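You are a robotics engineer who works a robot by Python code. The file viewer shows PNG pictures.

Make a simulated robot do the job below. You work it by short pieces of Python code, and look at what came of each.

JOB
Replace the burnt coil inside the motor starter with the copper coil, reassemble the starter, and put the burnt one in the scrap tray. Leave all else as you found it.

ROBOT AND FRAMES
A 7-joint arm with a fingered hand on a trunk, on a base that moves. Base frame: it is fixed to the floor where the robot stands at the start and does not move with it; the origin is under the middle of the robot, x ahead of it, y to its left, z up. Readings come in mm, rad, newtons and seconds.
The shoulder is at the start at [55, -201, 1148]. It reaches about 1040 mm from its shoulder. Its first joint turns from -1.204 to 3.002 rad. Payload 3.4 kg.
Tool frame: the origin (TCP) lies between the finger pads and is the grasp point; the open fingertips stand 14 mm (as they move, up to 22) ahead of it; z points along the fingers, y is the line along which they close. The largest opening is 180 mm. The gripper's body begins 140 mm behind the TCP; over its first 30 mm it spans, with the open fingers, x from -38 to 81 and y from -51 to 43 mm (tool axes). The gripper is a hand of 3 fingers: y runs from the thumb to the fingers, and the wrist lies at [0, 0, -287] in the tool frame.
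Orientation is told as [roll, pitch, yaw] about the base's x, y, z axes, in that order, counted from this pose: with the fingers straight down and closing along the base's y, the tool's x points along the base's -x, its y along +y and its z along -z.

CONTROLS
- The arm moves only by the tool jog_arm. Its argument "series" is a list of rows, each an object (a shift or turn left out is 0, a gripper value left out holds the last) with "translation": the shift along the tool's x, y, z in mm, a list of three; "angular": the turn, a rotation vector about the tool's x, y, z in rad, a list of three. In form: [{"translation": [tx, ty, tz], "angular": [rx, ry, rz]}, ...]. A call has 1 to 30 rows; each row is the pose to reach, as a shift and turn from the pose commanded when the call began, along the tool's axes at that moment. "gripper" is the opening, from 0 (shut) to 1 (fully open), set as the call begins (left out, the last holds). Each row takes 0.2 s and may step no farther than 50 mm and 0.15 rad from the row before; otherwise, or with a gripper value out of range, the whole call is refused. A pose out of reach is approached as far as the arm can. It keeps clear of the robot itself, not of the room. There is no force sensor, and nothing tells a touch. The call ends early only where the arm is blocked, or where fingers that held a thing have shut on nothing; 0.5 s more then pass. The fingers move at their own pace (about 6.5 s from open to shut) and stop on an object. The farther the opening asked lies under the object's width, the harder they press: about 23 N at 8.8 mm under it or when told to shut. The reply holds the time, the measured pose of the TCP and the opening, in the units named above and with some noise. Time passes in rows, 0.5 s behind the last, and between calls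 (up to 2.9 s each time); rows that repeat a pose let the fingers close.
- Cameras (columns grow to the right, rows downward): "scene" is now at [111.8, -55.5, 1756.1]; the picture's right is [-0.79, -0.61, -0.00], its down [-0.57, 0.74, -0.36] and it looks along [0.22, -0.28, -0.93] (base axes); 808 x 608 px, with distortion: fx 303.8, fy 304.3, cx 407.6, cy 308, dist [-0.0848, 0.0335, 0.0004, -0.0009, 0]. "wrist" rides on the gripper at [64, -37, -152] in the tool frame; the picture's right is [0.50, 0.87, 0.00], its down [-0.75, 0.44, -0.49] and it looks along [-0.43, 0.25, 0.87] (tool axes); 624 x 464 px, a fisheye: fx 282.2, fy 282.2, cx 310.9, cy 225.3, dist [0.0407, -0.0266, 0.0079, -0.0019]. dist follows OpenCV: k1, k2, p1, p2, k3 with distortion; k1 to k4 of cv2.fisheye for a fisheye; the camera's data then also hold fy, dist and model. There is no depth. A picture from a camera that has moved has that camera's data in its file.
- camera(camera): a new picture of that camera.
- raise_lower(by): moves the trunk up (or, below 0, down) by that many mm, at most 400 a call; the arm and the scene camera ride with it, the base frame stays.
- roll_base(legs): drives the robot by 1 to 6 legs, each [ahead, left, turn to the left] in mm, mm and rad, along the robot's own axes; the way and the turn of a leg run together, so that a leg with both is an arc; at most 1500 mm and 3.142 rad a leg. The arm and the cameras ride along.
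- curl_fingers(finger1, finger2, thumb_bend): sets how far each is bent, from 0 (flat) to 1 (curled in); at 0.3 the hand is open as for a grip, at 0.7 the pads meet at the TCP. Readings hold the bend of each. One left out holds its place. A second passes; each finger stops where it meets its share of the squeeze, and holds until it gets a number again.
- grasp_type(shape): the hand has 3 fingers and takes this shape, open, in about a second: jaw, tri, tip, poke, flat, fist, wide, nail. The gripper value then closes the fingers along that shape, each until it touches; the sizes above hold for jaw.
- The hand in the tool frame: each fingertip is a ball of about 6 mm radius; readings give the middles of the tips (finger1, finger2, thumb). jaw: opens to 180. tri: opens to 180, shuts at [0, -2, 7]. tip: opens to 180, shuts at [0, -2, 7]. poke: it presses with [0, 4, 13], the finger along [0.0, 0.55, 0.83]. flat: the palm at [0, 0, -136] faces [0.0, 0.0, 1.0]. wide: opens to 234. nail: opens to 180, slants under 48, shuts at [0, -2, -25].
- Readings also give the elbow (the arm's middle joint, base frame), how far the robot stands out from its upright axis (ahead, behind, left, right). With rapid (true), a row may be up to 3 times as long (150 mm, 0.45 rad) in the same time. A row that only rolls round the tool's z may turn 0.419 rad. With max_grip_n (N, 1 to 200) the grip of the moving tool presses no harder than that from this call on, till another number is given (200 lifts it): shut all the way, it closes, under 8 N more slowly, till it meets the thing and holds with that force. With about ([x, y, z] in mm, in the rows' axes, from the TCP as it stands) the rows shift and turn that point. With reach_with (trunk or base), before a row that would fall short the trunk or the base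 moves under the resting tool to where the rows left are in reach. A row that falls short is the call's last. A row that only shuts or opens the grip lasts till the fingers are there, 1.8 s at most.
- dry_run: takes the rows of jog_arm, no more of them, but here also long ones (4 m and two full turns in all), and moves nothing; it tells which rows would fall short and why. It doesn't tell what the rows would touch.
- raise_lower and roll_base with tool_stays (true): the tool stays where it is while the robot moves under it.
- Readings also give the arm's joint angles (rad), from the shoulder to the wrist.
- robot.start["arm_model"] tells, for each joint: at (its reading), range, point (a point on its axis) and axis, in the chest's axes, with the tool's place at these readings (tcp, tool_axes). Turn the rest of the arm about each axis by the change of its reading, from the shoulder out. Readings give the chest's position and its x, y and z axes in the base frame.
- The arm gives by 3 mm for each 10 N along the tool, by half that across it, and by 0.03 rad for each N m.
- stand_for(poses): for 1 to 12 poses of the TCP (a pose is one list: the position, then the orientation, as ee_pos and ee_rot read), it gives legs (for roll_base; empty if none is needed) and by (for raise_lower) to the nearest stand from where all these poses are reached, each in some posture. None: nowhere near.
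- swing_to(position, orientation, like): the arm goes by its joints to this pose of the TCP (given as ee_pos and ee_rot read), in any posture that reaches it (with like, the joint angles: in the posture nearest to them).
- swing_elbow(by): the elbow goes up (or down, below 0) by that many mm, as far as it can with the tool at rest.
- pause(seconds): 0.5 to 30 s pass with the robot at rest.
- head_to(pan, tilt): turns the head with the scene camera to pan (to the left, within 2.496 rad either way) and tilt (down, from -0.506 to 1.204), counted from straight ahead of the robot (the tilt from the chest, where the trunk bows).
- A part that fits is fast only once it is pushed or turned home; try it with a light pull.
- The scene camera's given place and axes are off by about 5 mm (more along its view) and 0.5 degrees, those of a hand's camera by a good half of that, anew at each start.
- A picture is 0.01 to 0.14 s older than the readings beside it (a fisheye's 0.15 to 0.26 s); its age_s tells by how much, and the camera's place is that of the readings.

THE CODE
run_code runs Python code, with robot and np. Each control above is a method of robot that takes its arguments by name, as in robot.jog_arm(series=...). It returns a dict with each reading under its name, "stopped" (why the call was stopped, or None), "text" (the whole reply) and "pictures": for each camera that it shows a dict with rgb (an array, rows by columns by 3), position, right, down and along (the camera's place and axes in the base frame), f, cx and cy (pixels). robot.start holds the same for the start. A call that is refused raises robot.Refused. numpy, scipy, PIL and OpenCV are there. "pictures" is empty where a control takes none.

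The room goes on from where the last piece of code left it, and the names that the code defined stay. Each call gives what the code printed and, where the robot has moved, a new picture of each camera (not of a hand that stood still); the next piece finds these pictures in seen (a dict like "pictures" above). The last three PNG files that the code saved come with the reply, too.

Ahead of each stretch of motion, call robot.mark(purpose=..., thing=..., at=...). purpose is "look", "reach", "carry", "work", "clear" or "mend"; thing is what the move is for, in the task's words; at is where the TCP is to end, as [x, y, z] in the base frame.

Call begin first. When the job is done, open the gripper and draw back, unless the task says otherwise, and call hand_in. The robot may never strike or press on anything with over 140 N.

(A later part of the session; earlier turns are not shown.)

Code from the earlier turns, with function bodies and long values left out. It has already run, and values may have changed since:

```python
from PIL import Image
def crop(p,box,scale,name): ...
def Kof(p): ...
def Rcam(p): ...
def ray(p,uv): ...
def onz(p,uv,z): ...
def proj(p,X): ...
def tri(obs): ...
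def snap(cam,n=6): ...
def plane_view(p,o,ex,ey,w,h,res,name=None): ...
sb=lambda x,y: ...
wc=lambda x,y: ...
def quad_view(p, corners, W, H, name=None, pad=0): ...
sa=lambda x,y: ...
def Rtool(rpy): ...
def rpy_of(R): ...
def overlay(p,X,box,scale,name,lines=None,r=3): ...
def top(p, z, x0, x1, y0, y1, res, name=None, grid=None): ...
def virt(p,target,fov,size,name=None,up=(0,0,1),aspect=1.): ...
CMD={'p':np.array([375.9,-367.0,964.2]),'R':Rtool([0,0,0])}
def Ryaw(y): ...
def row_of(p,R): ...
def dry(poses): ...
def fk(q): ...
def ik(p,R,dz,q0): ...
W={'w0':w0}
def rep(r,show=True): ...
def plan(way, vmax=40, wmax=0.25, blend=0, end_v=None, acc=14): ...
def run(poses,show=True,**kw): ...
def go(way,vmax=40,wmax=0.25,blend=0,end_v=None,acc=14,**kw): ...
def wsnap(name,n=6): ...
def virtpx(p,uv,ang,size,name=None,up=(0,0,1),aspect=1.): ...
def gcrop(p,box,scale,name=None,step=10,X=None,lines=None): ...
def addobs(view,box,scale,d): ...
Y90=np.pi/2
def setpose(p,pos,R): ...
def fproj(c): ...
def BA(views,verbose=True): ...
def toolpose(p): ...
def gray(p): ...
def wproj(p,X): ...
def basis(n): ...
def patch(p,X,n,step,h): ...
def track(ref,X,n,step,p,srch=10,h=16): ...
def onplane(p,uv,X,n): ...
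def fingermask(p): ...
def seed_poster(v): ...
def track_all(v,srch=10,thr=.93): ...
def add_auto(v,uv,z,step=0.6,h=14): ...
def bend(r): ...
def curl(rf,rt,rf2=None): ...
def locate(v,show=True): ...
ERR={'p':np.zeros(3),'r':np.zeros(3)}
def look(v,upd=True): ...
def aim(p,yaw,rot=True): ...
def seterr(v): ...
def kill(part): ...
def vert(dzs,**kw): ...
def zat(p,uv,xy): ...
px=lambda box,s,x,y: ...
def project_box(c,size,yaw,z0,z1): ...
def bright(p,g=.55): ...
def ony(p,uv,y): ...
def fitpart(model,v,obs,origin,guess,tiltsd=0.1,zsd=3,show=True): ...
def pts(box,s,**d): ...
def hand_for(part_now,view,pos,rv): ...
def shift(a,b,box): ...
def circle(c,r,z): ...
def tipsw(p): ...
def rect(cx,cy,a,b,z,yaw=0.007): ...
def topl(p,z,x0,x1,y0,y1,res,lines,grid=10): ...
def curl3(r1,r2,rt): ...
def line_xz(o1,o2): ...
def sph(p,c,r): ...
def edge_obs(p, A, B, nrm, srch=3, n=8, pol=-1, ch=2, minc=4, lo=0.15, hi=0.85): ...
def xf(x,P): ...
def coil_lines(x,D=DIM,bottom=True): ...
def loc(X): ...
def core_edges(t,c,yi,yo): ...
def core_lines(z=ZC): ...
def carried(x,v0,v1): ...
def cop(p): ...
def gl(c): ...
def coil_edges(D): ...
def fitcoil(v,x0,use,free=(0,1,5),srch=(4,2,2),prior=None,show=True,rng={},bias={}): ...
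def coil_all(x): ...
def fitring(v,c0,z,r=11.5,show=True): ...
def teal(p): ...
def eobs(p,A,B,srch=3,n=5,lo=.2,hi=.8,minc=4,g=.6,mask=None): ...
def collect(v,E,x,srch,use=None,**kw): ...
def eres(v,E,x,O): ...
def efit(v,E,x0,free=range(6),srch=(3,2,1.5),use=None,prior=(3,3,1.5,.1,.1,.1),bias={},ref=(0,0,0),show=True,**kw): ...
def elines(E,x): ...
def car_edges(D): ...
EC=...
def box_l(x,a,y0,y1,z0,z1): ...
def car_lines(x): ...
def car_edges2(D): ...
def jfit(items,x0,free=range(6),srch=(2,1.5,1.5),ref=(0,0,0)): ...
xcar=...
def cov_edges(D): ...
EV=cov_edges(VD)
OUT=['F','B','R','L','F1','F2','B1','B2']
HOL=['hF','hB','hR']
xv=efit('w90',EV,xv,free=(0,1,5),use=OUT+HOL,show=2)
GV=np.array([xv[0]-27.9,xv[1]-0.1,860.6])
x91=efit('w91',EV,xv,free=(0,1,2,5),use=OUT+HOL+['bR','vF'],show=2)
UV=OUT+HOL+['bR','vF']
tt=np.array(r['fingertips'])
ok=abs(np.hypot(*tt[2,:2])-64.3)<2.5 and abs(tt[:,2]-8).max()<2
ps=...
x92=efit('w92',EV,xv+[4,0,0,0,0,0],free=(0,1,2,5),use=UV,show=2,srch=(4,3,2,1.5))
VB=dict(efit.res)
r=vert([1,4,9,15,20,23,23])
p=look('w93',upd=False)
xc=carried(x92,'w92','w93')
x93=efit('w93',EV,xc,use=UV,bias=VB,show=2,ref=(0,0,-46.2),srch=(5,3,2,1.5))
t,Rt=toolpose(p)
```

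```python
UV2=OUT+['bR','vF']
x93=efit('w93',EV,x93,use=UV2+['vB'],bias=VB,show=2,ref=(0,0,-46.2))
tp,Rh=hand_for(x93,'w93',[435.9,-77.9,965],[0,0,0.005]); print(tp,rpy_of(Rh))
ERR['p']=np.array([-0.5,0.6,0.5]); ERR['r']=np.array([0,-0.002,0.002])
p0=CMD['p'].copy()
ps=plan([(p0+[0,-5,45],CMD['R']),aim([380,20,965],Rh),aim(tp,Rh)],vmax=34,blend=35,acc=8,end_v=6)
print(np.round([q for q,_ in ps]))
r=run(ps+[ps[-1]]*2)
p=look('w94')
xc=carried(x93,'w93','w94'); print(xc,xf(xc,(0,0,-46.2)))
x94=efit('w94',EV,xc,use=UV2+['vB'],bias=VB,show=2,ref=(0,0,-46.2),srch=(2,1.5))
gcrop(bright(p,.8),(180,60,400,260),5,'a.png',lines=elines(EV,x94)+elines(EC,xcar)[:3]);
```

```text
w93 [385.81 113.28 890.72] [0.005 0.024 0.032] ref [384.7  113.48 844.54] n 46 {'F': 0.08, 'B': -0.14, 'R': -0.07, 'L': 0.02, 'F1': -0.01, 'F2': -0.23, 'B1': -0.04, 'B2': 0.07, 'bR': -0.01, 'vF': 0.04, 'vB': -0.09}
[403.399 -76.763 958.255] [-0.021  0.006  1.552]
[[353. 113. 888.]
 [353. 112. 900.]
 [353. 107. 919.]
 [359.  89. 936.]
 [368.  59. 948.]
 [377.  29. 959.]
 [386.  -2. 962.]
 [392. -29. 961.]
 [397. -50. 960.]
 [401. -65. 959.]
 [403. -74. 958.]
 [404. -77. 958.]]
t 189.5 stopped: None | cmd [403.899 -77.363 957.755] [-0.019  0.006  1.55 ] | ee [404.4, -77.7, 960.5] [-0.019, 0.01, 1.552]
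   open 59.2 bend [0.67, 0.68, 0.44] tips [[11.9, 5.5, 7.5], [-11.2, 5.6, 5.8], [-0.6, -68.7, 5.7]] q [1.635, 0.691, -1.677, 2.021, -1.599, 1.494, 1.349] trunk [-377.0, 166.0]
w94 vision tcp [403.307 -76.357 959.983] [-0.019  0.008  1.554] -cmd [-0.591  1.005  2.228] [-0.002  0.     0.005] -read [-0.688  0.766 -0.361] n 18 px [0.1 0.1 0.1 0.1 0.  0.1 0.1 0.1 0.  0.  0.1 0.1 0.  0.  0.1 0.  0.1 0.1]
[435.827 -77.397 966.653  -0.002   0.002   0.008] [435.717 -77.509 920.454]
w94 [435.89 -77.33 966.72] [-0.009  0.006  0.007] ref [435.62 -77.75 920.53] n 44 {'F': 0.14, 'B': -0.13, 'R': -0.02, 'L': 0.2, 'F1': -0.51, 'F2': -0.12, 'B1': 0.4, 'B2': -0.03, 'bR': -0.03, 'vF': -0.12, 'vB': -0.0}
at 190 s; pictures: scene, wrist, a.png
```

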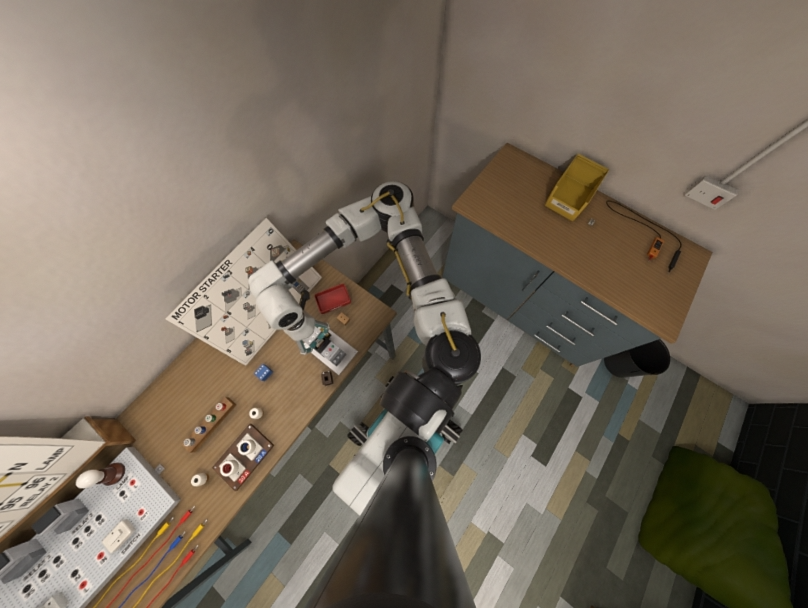

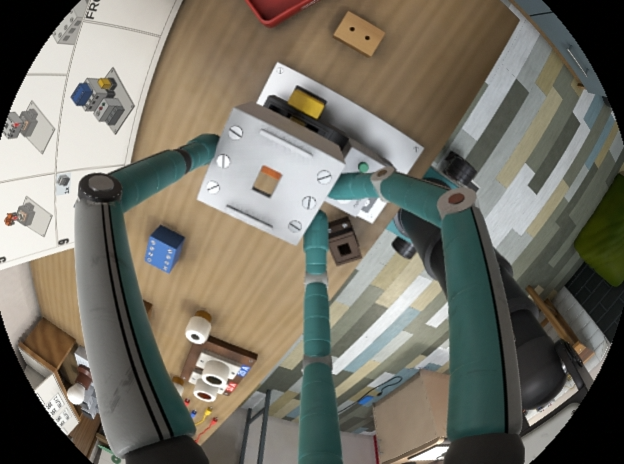

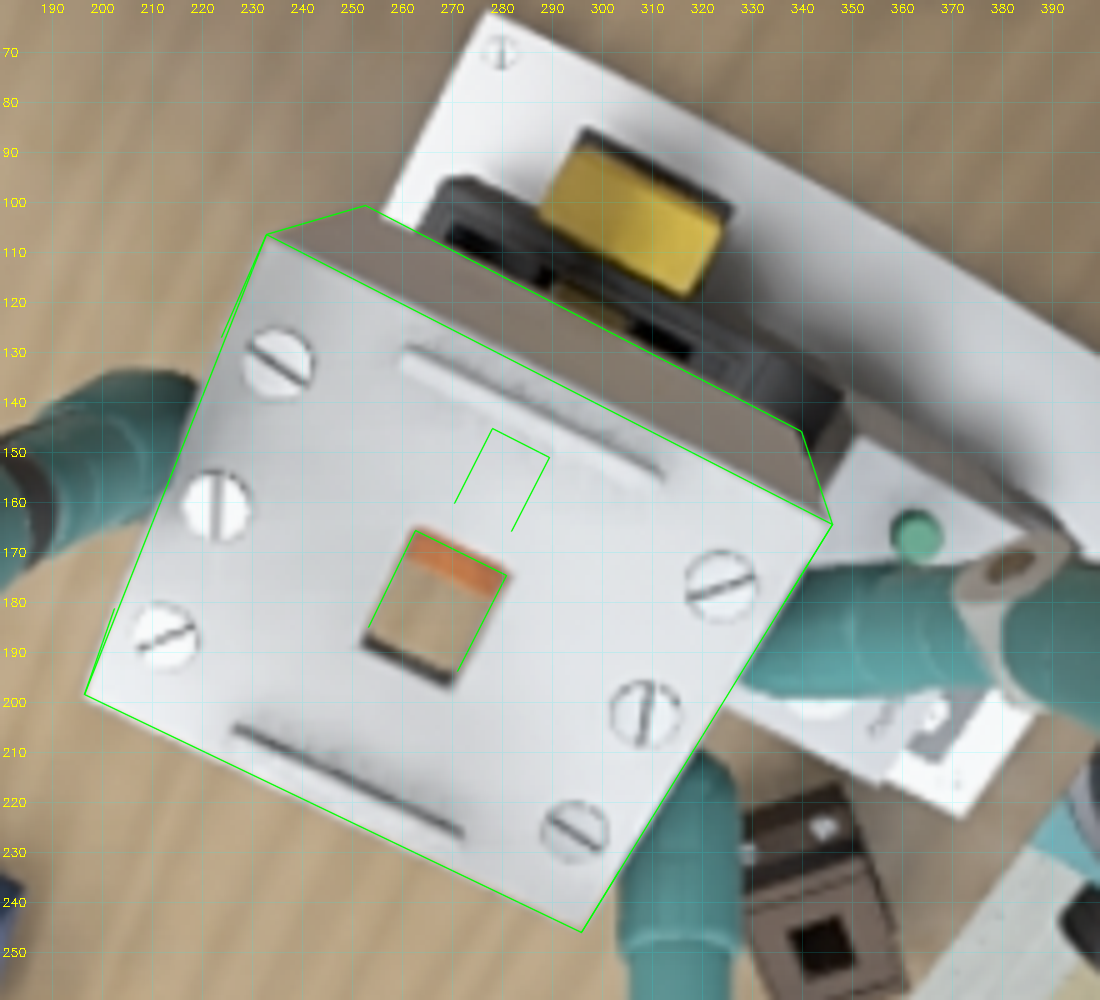

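```python
p0=CMD['p'].copy()
ps=plan([(p0+[0,-0.3,-51],CMD['R'])],vmax=12,acc=7,end_v=3)
r=run(ps+[ps[-1]]*2)
p=look('w95')
xc=carried(x94,'w94','w95'); print(xc,xf(xc,(0,0,-46.2)))
x95=efit('w95',EV,xc,use=UV2+['vB'],bias=VB,show=2,ref=(0,0,-46.2),srch=(2,1.5))
gcrop(bright(p,.6),(180,60,400,260),5,'a.png',lines=elines(EV,x95)+elines(EC,xcar)[:3]);
gcrop(bright(p,.6),(240,155,295,205),16,'b.png',lines=box_l(xcar,4.7,-6.4,6.4,0,-14.5)[:1]);
```

```text
t 191.4 stopped: None | cmd [403.899 -77.663 906.755] [-0.019  0.006  1.55 ] | ee [403.5, -77.4, 907.6] [-0.021, 0.003, 1.552]
   open 59.2 bend [0.67, 0.68, 0.44] tips [[11.9, 5.5, 7.5], [-11.2, 5.6, 5.8], [-0.6, -68.7, 5.7]] q [1.553, 0.689, -1.719, 2.009, -1.702, 1.428, 1.353] trunk [-377.0, 166.0]
w95 vision tcp [403.758 -77.245 907.436] [-0.022  0.005  1.554] -cmd [-0.14   0.418  0.681] [ 0.001 -0.003  0.004] -read [-0.011  0.343  0.239] n 14 px [0.1 0.  0.1 0.1 0.1 0.1 0.1 0.1 0.1 0.2 0.3 0.2 0.1 0.1]
[436.319 -78.26  914.275  -0.006   0.003   0.007] [436.194 -78.534 868.076]
w95 [436.26 -78.36 914.57] [-0.007  0.005  0.006] ref [436.02 -78.67 868.37] n 47 {'F': 0.07, 'B': -0.11, 'R': -0.1, 'L': 0.08, 'F1': -0.02, 'F2': -0.24, 'B1': 0.1, 'B2': -0.01, 'bR': -0.0, 'vF': -0.29, 'vB': -0.32}
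at 191 s; pictures: scene, wrist, a.png, b.png
```

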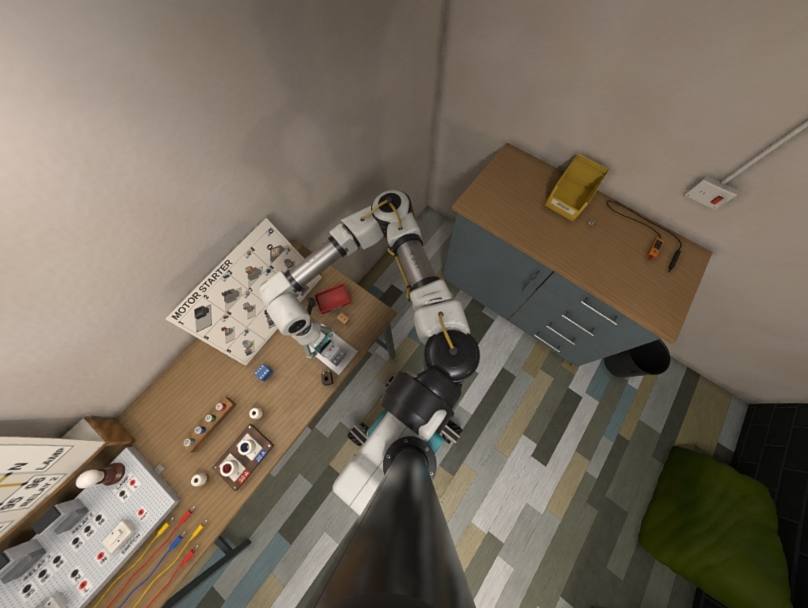

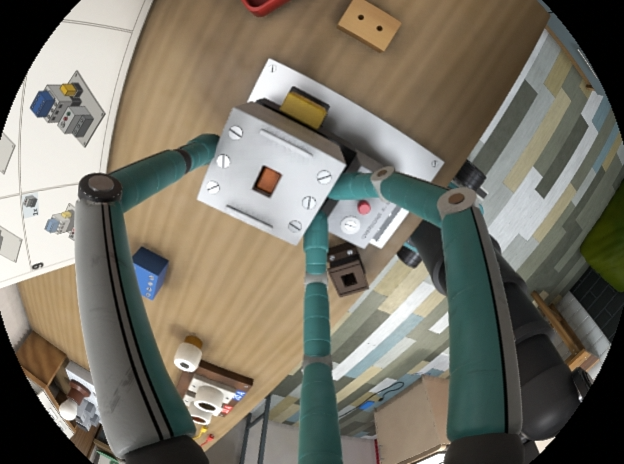

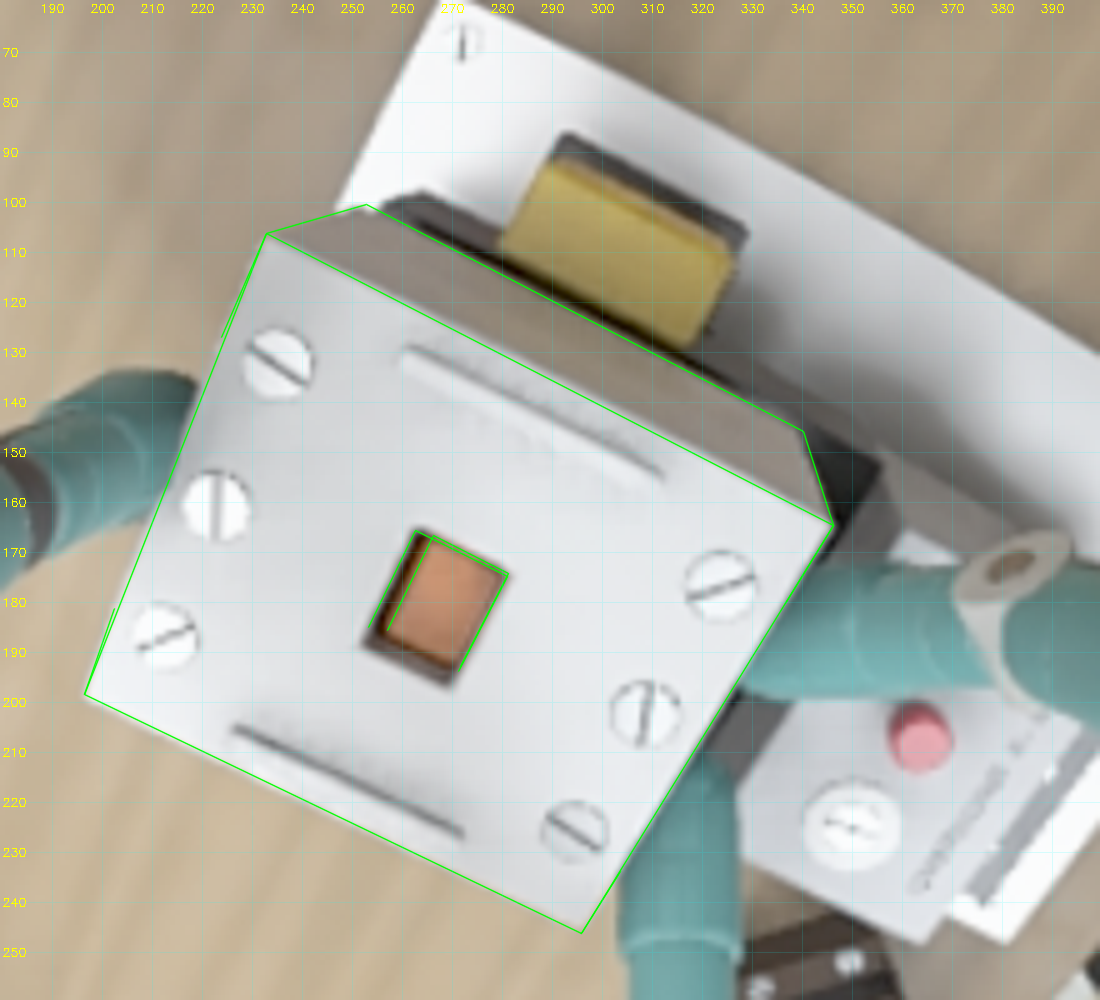

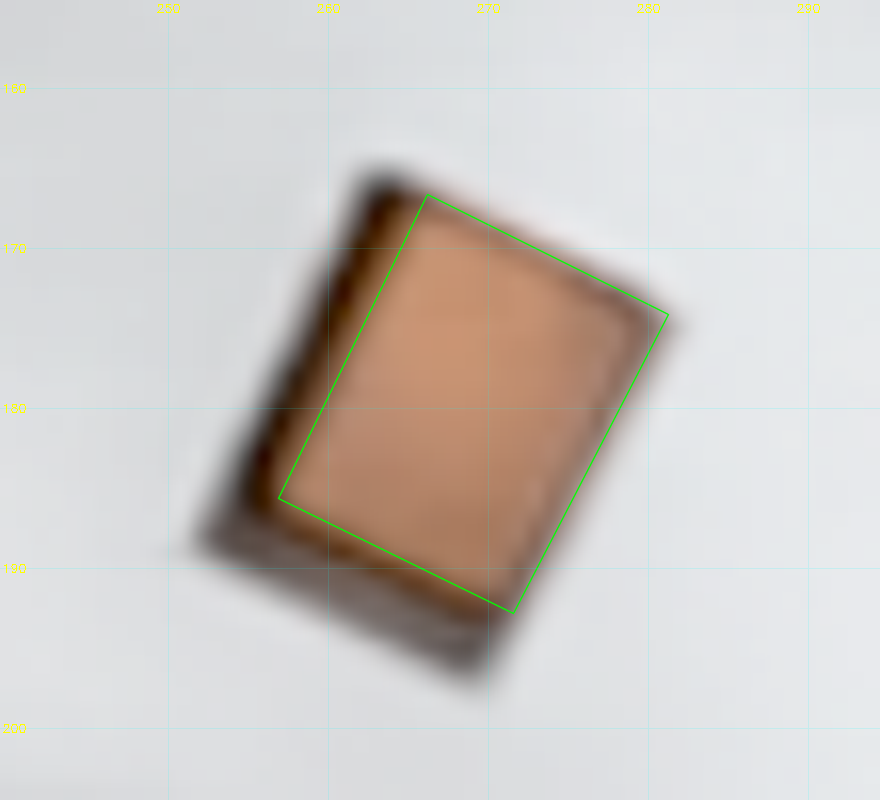

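```python
p0=CMD['p'].copy()
ds=[(-0.5,0.7,-0.7),(-0.5,0.7,-2.2),(-0.5,0.7,-4),(-0.3,0.6,-5.8),(0.2,0.3,-7.5),(0.2,0.3,-7.5),(0.2,0.3,-7.5),(0.2,0.3,-7.5)]
r=run([(p0+d,CMD['R']) for d in ds])
p=look('w96',upd=False)
xc=carried(x95,'w95','w96'); print(xc,xf(xc,(0,0,-46.2)))
x96=efit('w96',EV,xc,use=UV2+['vB'],bias=VB,show=2,ref=(0,0,-46.2),srch=(2,1.5))
for v in('w10','w11','w12'): efit(v,EV,[436.3,-78.3,900,0,0,.005],free=(0,1,2,5),use=OUT,bias=VB)
gcrop(bright(p,.6),(180,60,400,260),5,'a.png',lines=elines(EV,x96));
```

```text
t 193.1 stopped: None | cmd [404.099 -77.363 899.255] [-0.019  0.006  1.55 ] | ee [404.5, -77.5, 902.4] [-0.02, 0.003, 1.552]
   open 59.2 bend [0.67, 0.68, 0.44] tips [[11.9, 5.5, 7.5], [-11.2, 5.6, 5.8], [-0.6, -68.7, 5.7]] q [1.539, 0.686, -1.724, 2.004, -1.714, 1.419, 1.353] trunk [-377.0, 166.0]
w96 vision tcp [403.379 -76.696 899.636] [-0.022  0.004  1.554] -cmd [-0.72   0.667  0.381] [ 0.001 -0.003  0.004] -read [-0.638 -0.168 -1.746] n 15 px [0.1 0.1 0.1 0.1 0.8 0.1 0.  0.1 0.  0.1 0.3 0.4 0.2 0.1 0. ]
[435.884 -77.805 906.764  -0.006   0.005   0.007] [435.631 -78.078 860.566]
w96 [435.92 -77.81 906.79] [-0.004  0.006  0.007] ref [435.63 -78.   860.59] n 44 {'F': 0.11, 'B': -0.21, 'R': -0.03, 'L': -0.01, 'F1': 0.21, 'F2': -0.4, 'B1': -0.01, 'B2': -0.01, 'bR': -0.02, 'vF': -0.42, 'vB': -0.29}
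w10 [436.37 -78.39 900.73] [0.    0.    0.002] ref [436.37 -78.39 900.73] n 40 0.22
w11 [436.34 -78.23 900.36] [0.    0.    0.002] ref [436.34 -78.23 900.36] n 40 0.12
w12 [436.37 -78.29 899.86] [0.    0.    0.005] ref [436.37 -78.29 899.86] n 27 0.1
at 193 s; pictures: scene, wrist, a.png
```

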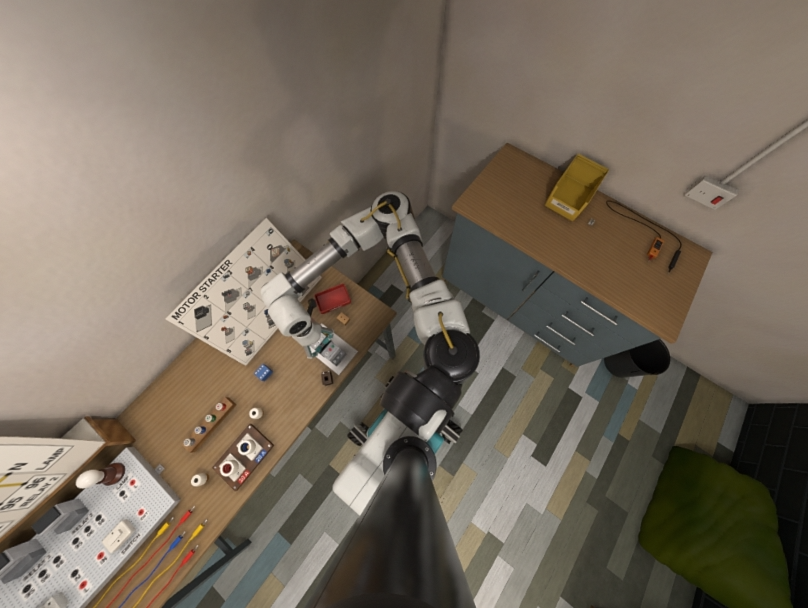

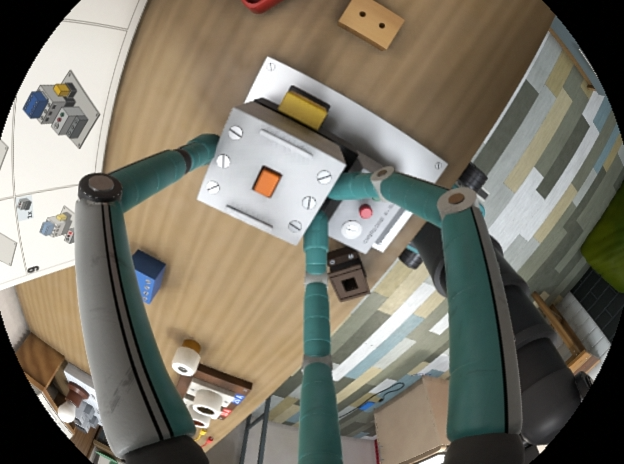

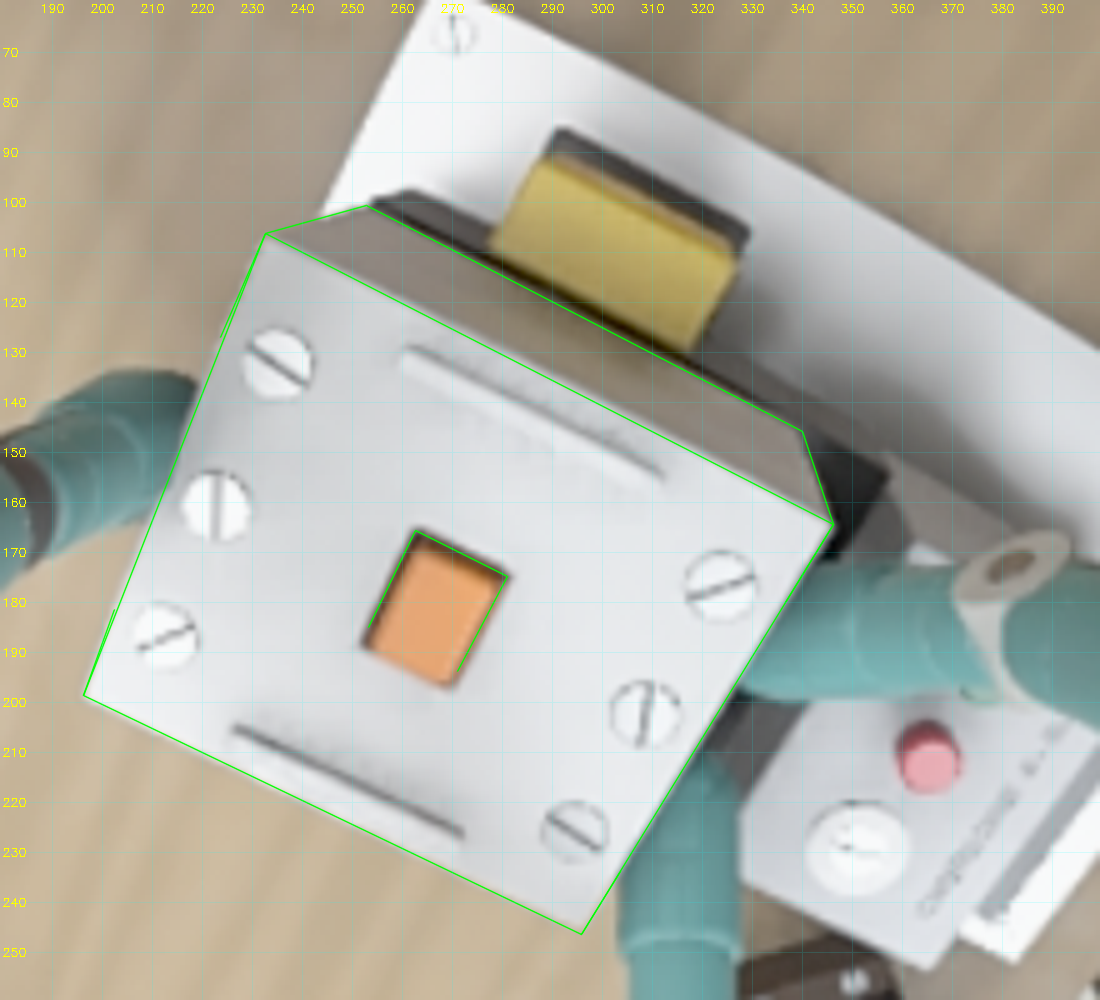

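```python
p0=CMD['p'].copy()
r=run([(p0+[0.65,-0.25,d],CMD['R']) for d in(-0.4,-1.5,-3,-5,-6.8,-6.8,-6.8,-6.8)])
p=look('w97',upd=False)
xc=carried(x96,'w96','w97'); print(xc,xf(xc,(0,0,-46.2)))
x97=efit('w97',EV,xc,use=UV2+['vB'],bias=VB,show=2,ref=(0,0,-46.2),srch=(3,2,1.5))
gcrop(bright(p,.6),(180,60,400,260),5,'a.png',lines=elines(EV,np.array([436.35,-78.3,900.1,0,0,.004])));
```

```text
t 194.8 stopped: None | cmd [404.749 -77.613 892.455] [-0.019  0.006  1.55 ] | ee [404.9, -78.1, 895.1] [-0.023, 0.004, 1.551]
   open 59.2 bend [0.68, 0.68, 0.44] tips [[12.5, 5.2, 6.2], [-11.2, 5.6, 5.8], [-0.6, -68.7, 5.7]] q [1.531, 0.684, -1.73, 1.998, -1.726, 1.412, 1.351] trunk [-377.0, 166.0]
w97 vision tcp [403.985 -76.867 893.981] [-0.023  0.003  1.554] -cmd [-0.764  0.746  1.526] [ 0.002 -0.004  0.004] -read [-0.093  1.179 -0.802] n 16 px [0.1 0.1 0.1 0.1 0.1 0.1 0.1 0.2 0.3 0.3 0.5 0.3 0.2 0.2 0.3 0.1]
[436.519 -77.998 901.177  -0.003   0.005   0.007] [436.286 -78.154 854.978]
w97 [436.5  -77.9  901.42] [-0.006  0.008  0.003] ref [436.13 -78.2  855.22] n 40 {'B': -0.11, 'R': -0.07, 'L': 0.06, 'F1': 0.4, 'F2': -0.22, 'B1': 0.1, 'B2': -0.02, 'bR': 0.29, 'vF': -0.37, 'vB': -0.31}
at 195 s; pictures: scene, wrist, a.png
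```

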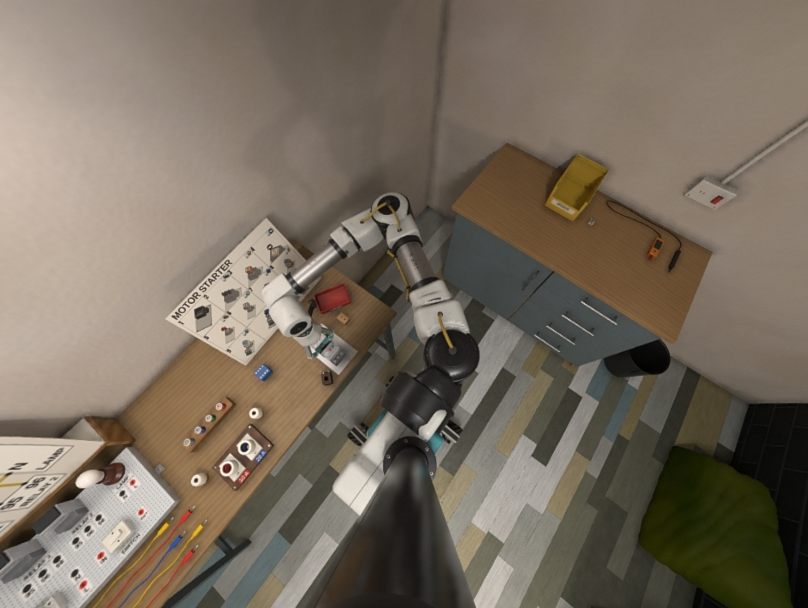

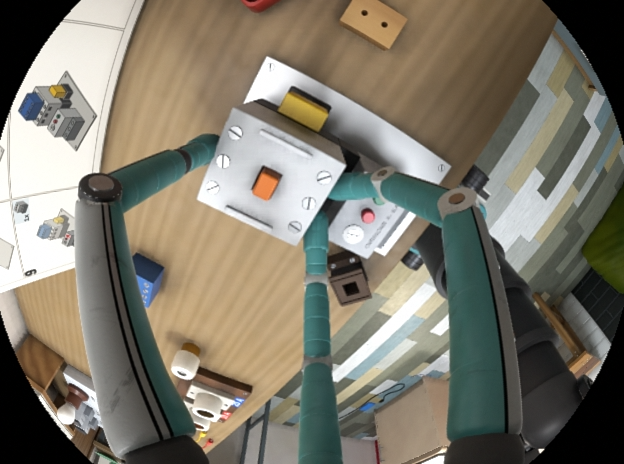

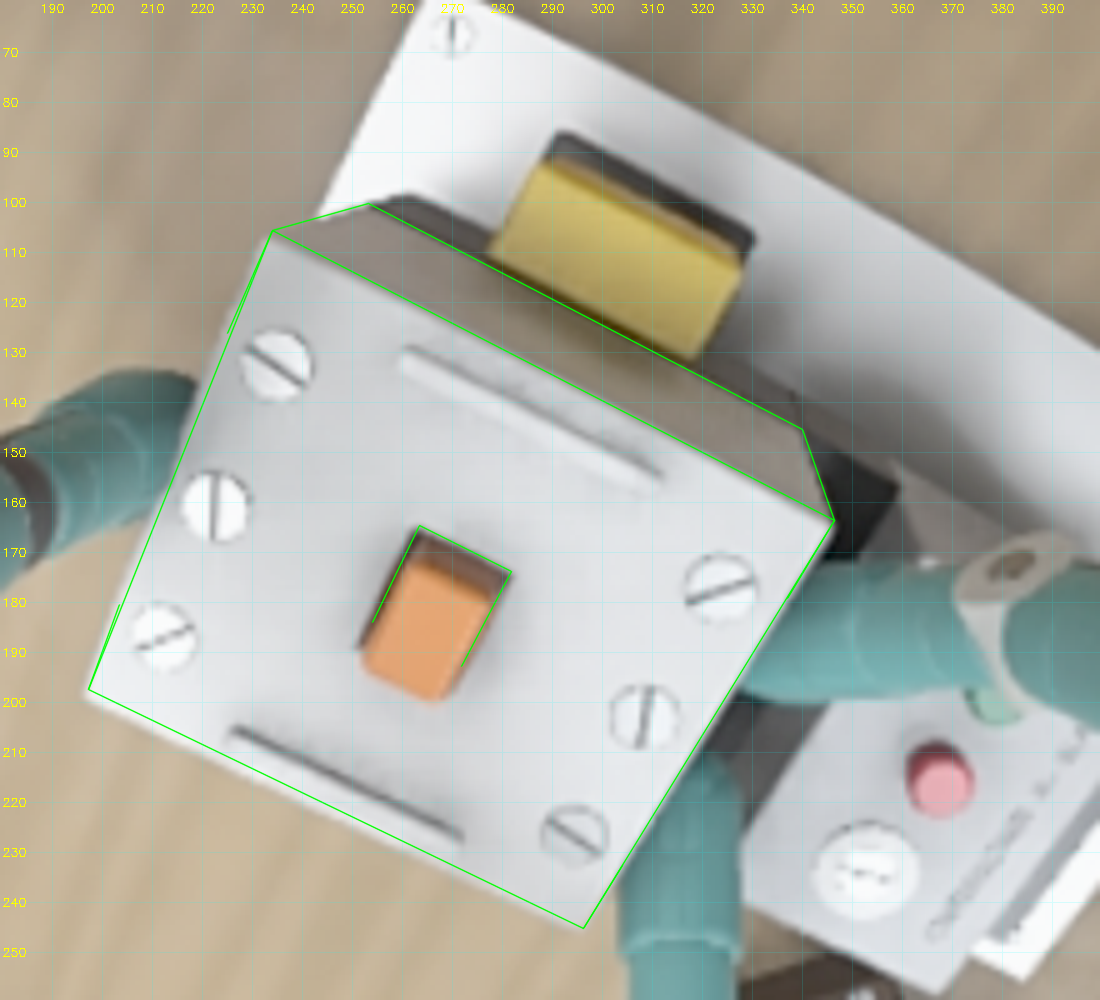

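```python
robot.mark(purpose='work',thing='grey cover',at=[404,-77,892.5])
p0=CMD['p'].copy()
r=run([(p0+[0,-0.2,d],CMD['R']) for d in(-1.5,-3,-4.5,-4.5,-4.5,-4.5)])
p=look('w98',upd=False)
xc=carried(x97,'w97','w98'); print(xc,xf(xc,(0,0,-46.2)))
x98=efit('w98',EV,xc,use=UV2+['vB'],bias=VB,show=2,ref=(0,0,-46.2),srch=(3,2,1.5))
gcrop(bright(p,.6),(180,60,400,260),5,'a.png',lines=elines(EV,np.array([436.35,-78.3,900.1,0,0,.004])));
```

```text
t 196.1 stopped: None | cmd [404.749 -77.813 887.955] [-0.019  0.006  1.55 ] | ee [406.0, -76.8, 892.5] [-0.027, 0.002, 1.55]
   open 59.5 bend [0.68, 0.68, 0.44] tips [[11.5, 5.1, 6.0], [-9.2, 5.0, 5.1], [-0.6, -68.7, 5.7]] q [1.525, 0.684, -1.73, 1.998, -1.735, 1.408, 1.354] trunk [-377.0, 166.0]
w98 vision tcp [403.749 -76.827 891.698] [-0.027  0.002  1.552] -cmd [-1.     0.985  3.743] [ 0.003 -0.008  0.002] -read [-0.946 -0.206 -0.672] n 16 px [0.1 0.1 0.1 0.1 0.1 0.1 0.1 0.1 0.2 0.3 0.4 0.3 0.2 0.2 0.3 0.1]
[436.225 -77.927 899.274  -0.005   0.003   0.001] [436.064 -78.178 853.075]
w98 [436.55 -78.29 900.59] [-0.006  0.019  0.005] ref [435.67 -78.59 854.4 ] n 44 {'B': -0.01, 'R': -0.11, 'L': 0.06, 'F1': 0.48, 'F2': -0.33, 'B1': 0.01, 'B2': -0.01, 'bR': -1.01, 'vF': -0.11, 'vB': -0.22}
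at 196 s; pictures: scene, wrist, a.png
```

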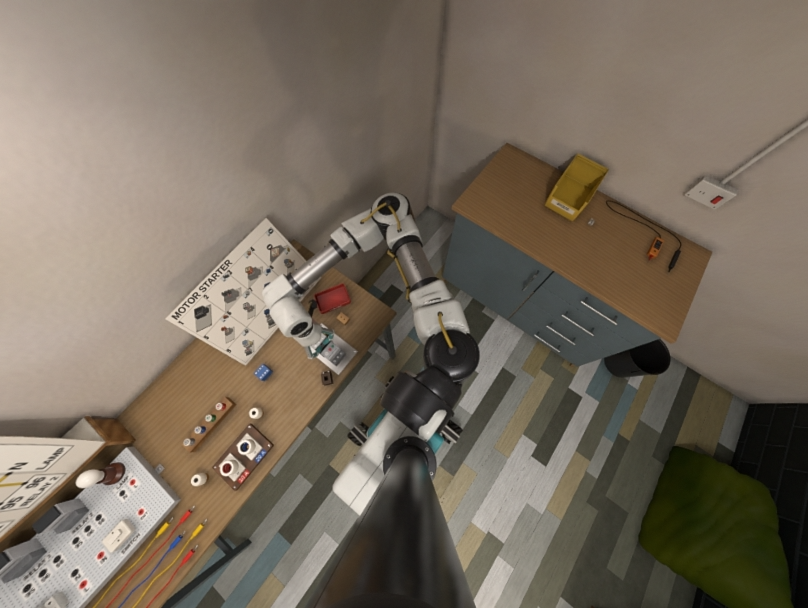

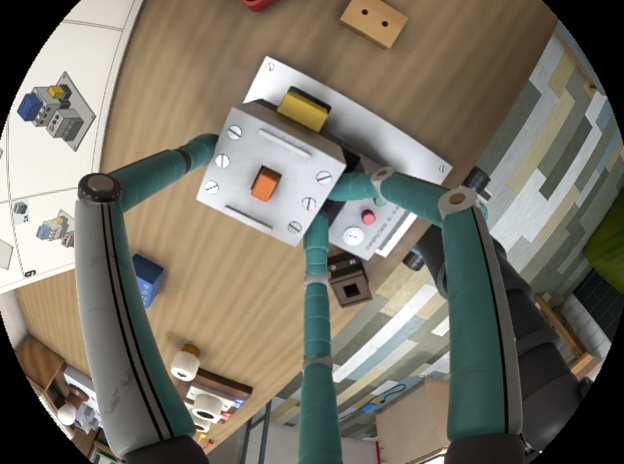

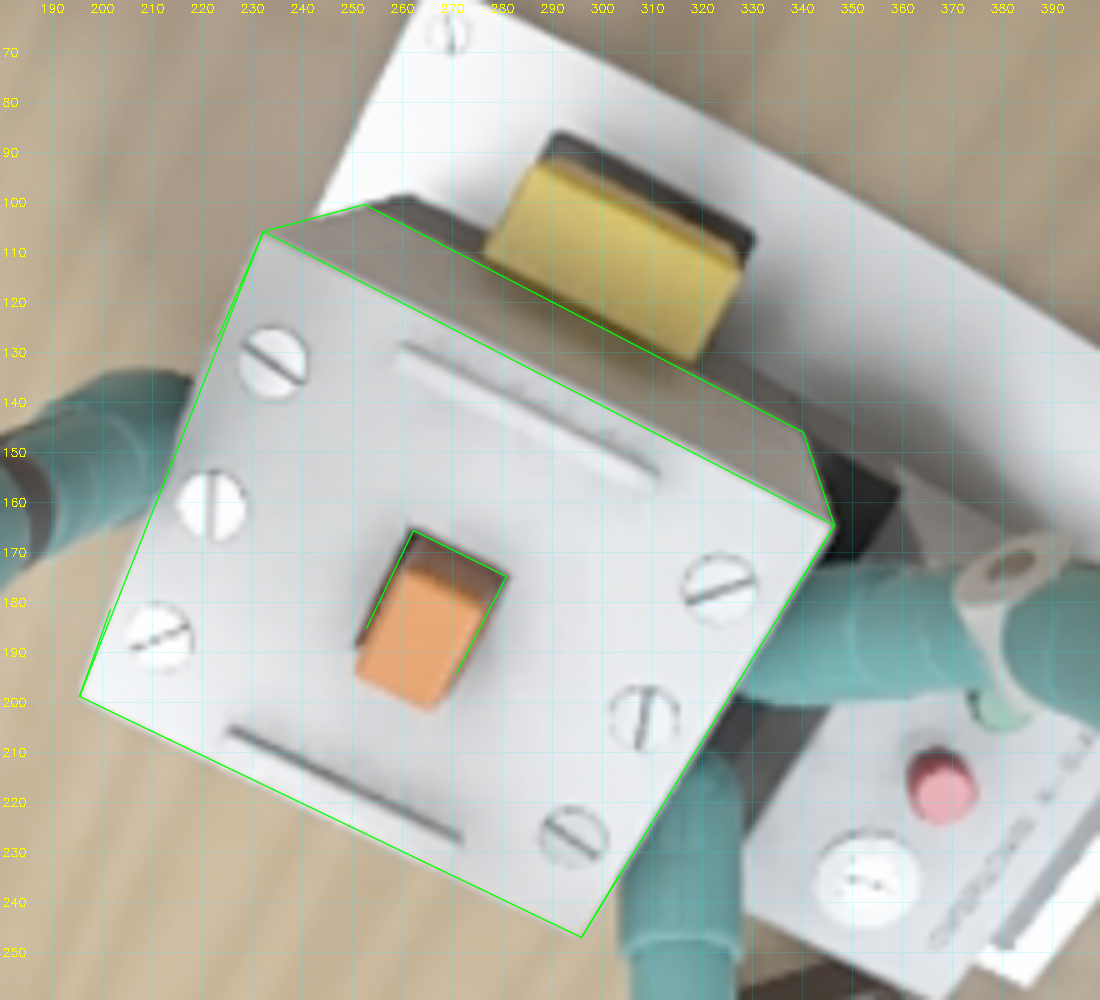

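```python
p0=CMD['p'].copy()
r=run([(np.r_[p0[:2],z_],CMD['R']) for z_ in(890.5,892.5,894,894.6,894.6,894.6,894.6)])
p=look('w99',upd=False)
xc=carried(x97,'w97','w99'); print(xc,xf(xc,(0,0,-46.2)))
x99=efit('w99',EV,xc,use=UV2+['vB'],bias=VB,show=2,ref=(0,0,-46.2),srch=(3,2,1.5))
gcrop(bright(p,.6),(180,60,400,260),5,'a.png',lines=elines(EV,np.array([436.35,-78.3,900.1,0,0,.004])));
```

```text
t 197.6 stopped: None | cmd [404.749 -77.813 894.6  ] [-0.019  0.006  1.55 ] | ee [405.0, -77.8, 893.4] [-0.019, 0.003, 1.551]
   open 59.6 bend [0.68, 0.68, 0.44] tips [[11.5, 5.1, 6.0], [-11.0, 4.7, 6.2], [-0.6, -68.7, 5.7]] q [1.543, 0.684, -1.744, 1.997, -1.716, 1.403, 1.349] trunk [-377.0, 166.0]
w99 vision tcp [403.873 -77.248 893.431] [-0.02   0.004  1.554] -cmd [-0.875  0.565 -1.169] [ 0.002 -0.     0.004] -read [-0.342  0.14  -0.372] n 16 px [0.1 0.1 0.1 0.  0.1 0.1 0.1 0.1 0.1 0.2 0.6 0.2 0.2 0.1 0.3 0.1]
[436.41  -78.271 900.754  -0.007   0.011   0.003] [435.887 -78.582 854.558]
w99 [436.51 -78.31 900.46] [-0.006  0.018  0.004] ref [435.65 -78.61 854.27] n 43 {'B': -0.2, 'R': -0.1, 'L': 0.03, 'F1': 0.4, 'F2': -0.15, 'B1': 0.03, 'B2': -0.0, 'bR': -0.91, 'vF': -0.2, 'vB': -0.2}
at 198 s; pictures: scene, wrist, a.png
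```

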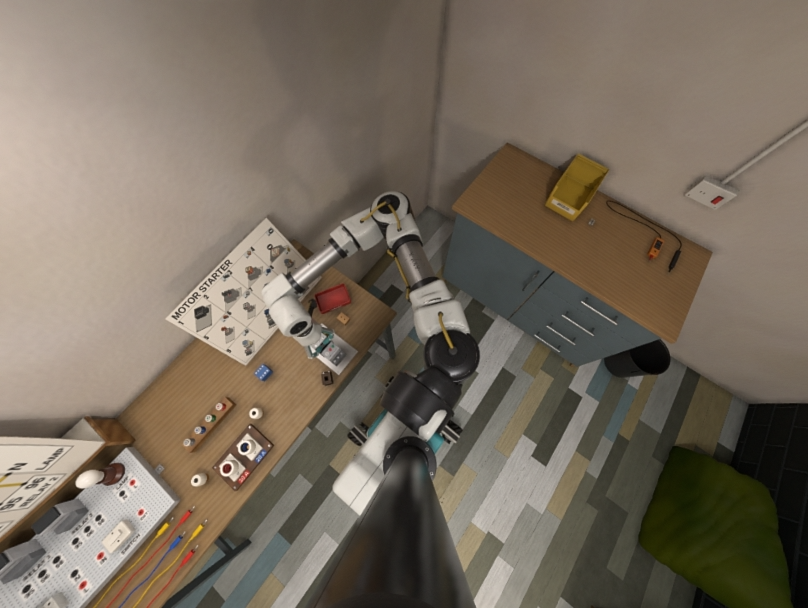

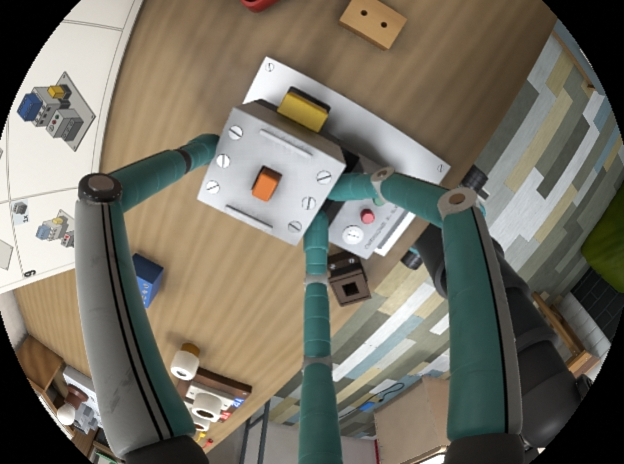

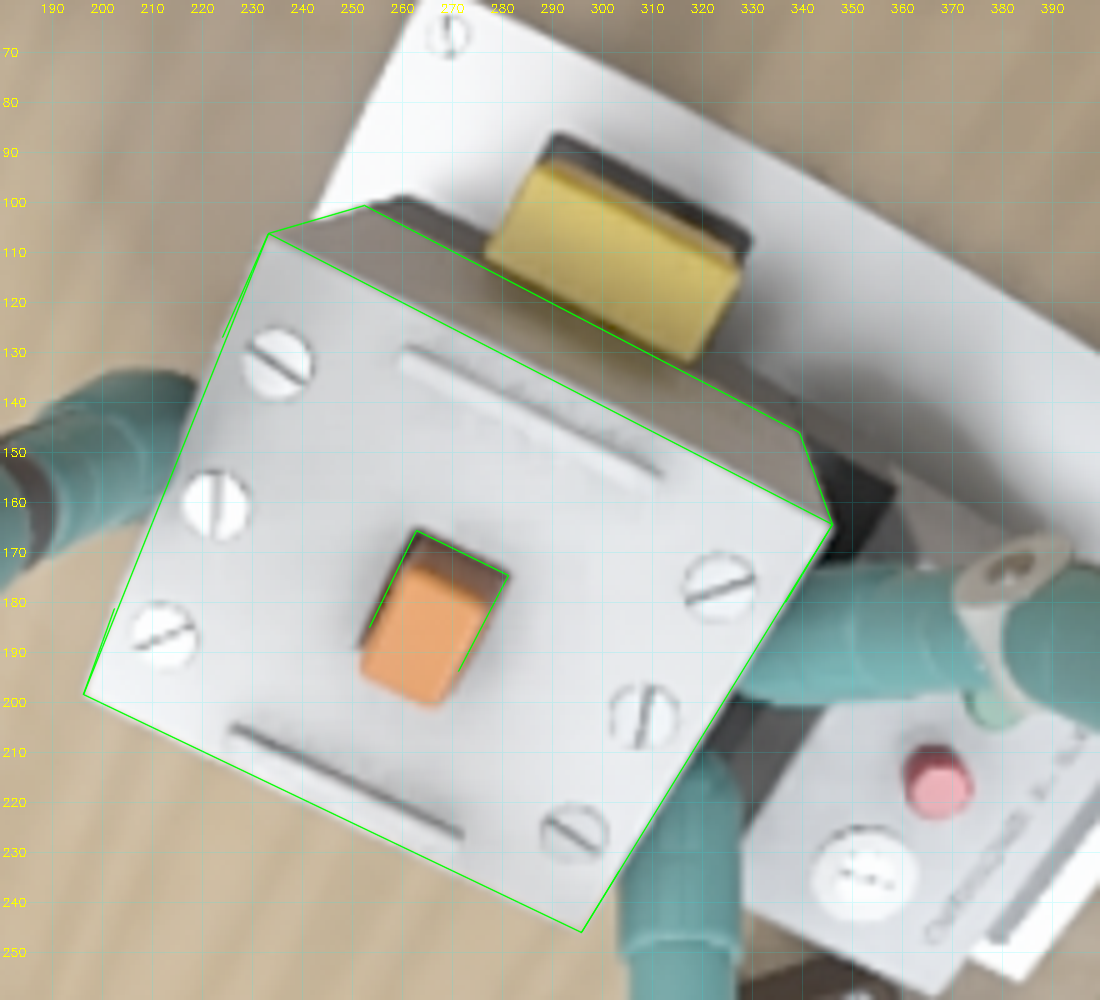

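```python
robot.mark(purpose='clear',thing='grey cover',at=[404,-77,935])
r=curl(28,78)
p=look('w100',upd=False)
for v in('w10','w11','w12','w98','w99','w100'): efit(v,EV,[436.3,-78.3,900.3,0,0,.005],use=OUT+['vF','vB'],bias=VB,ref=(0,0,-46.2),srch=(2,1.5,1.5))
ims=[top(bright(W[v],.6),900.3,392,482,-125,-40,8,grid=10) for v in('w11','w100')]
Image.fromarray(np.hstack(ims)).save('a.png')
```

```text
t 199.0 stopped: None | cmd [404.749 -77.813 894.6  ] [-0.019  0.006  1.55 ] | ee [404.5, -77.9, 895.4] [-0.023, 0.004, 1.552]
   open 80.9 bend [0.6, 0.6, 0.38] tips [[25.4, 13.7, 7.4], [-25.3, 13.4, 7.3], [0.0, -78.0, 7.0]] q [1.545, 0.684, -1.742, 2.0, -1.719, 1.405, 1.351] trunk [-377.0, 166.0]
w100 vision tcp [404.227 -77.475 894.676] [-0.023  0.005  1.554] -cmd [-0.522  0.338  0.076] [ 0.001 -0.004  0.004] -read [-0.109  0.456 -0.48 ] n 13 px [0.1 0.1 0.1 0.1 0.1 0.1 0.  0.1 0.6 0.2 0.1 0.2 0.1]
w10 [436.47 -78.34 900.85] [-0.015  0.021  0.003] ref [435.51 -79.02 854.67] n 50 0.18
w11 [436.43 -78.24 900.39] [-0.011  0.015  0.004] ref [435.73 -78.77 854.2 ] n 50 0.12
w12 [436.4  -78.39 900.18] [-0.008  0.014  0.005] ref [435.74 -78.77 853.99] n 37 0.11
w98 [436.55 -78.29 900.59] [-0.006  0.02   0.005] ref [435.64 -78.59 854.4 ] n 39 0.18
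w99 [436.5  -78.31 900.47] [-0.006  0.018  0.004] ref [435.69 -78.6  854.27] n 38 0.14
w100 [436.52 -78.3  900.87] [-0.01   0.02   0.003] ref [435.58 -78.76 854.68] n 50 0.18
at 199 s; pictures: scene, wrist, a.png
```

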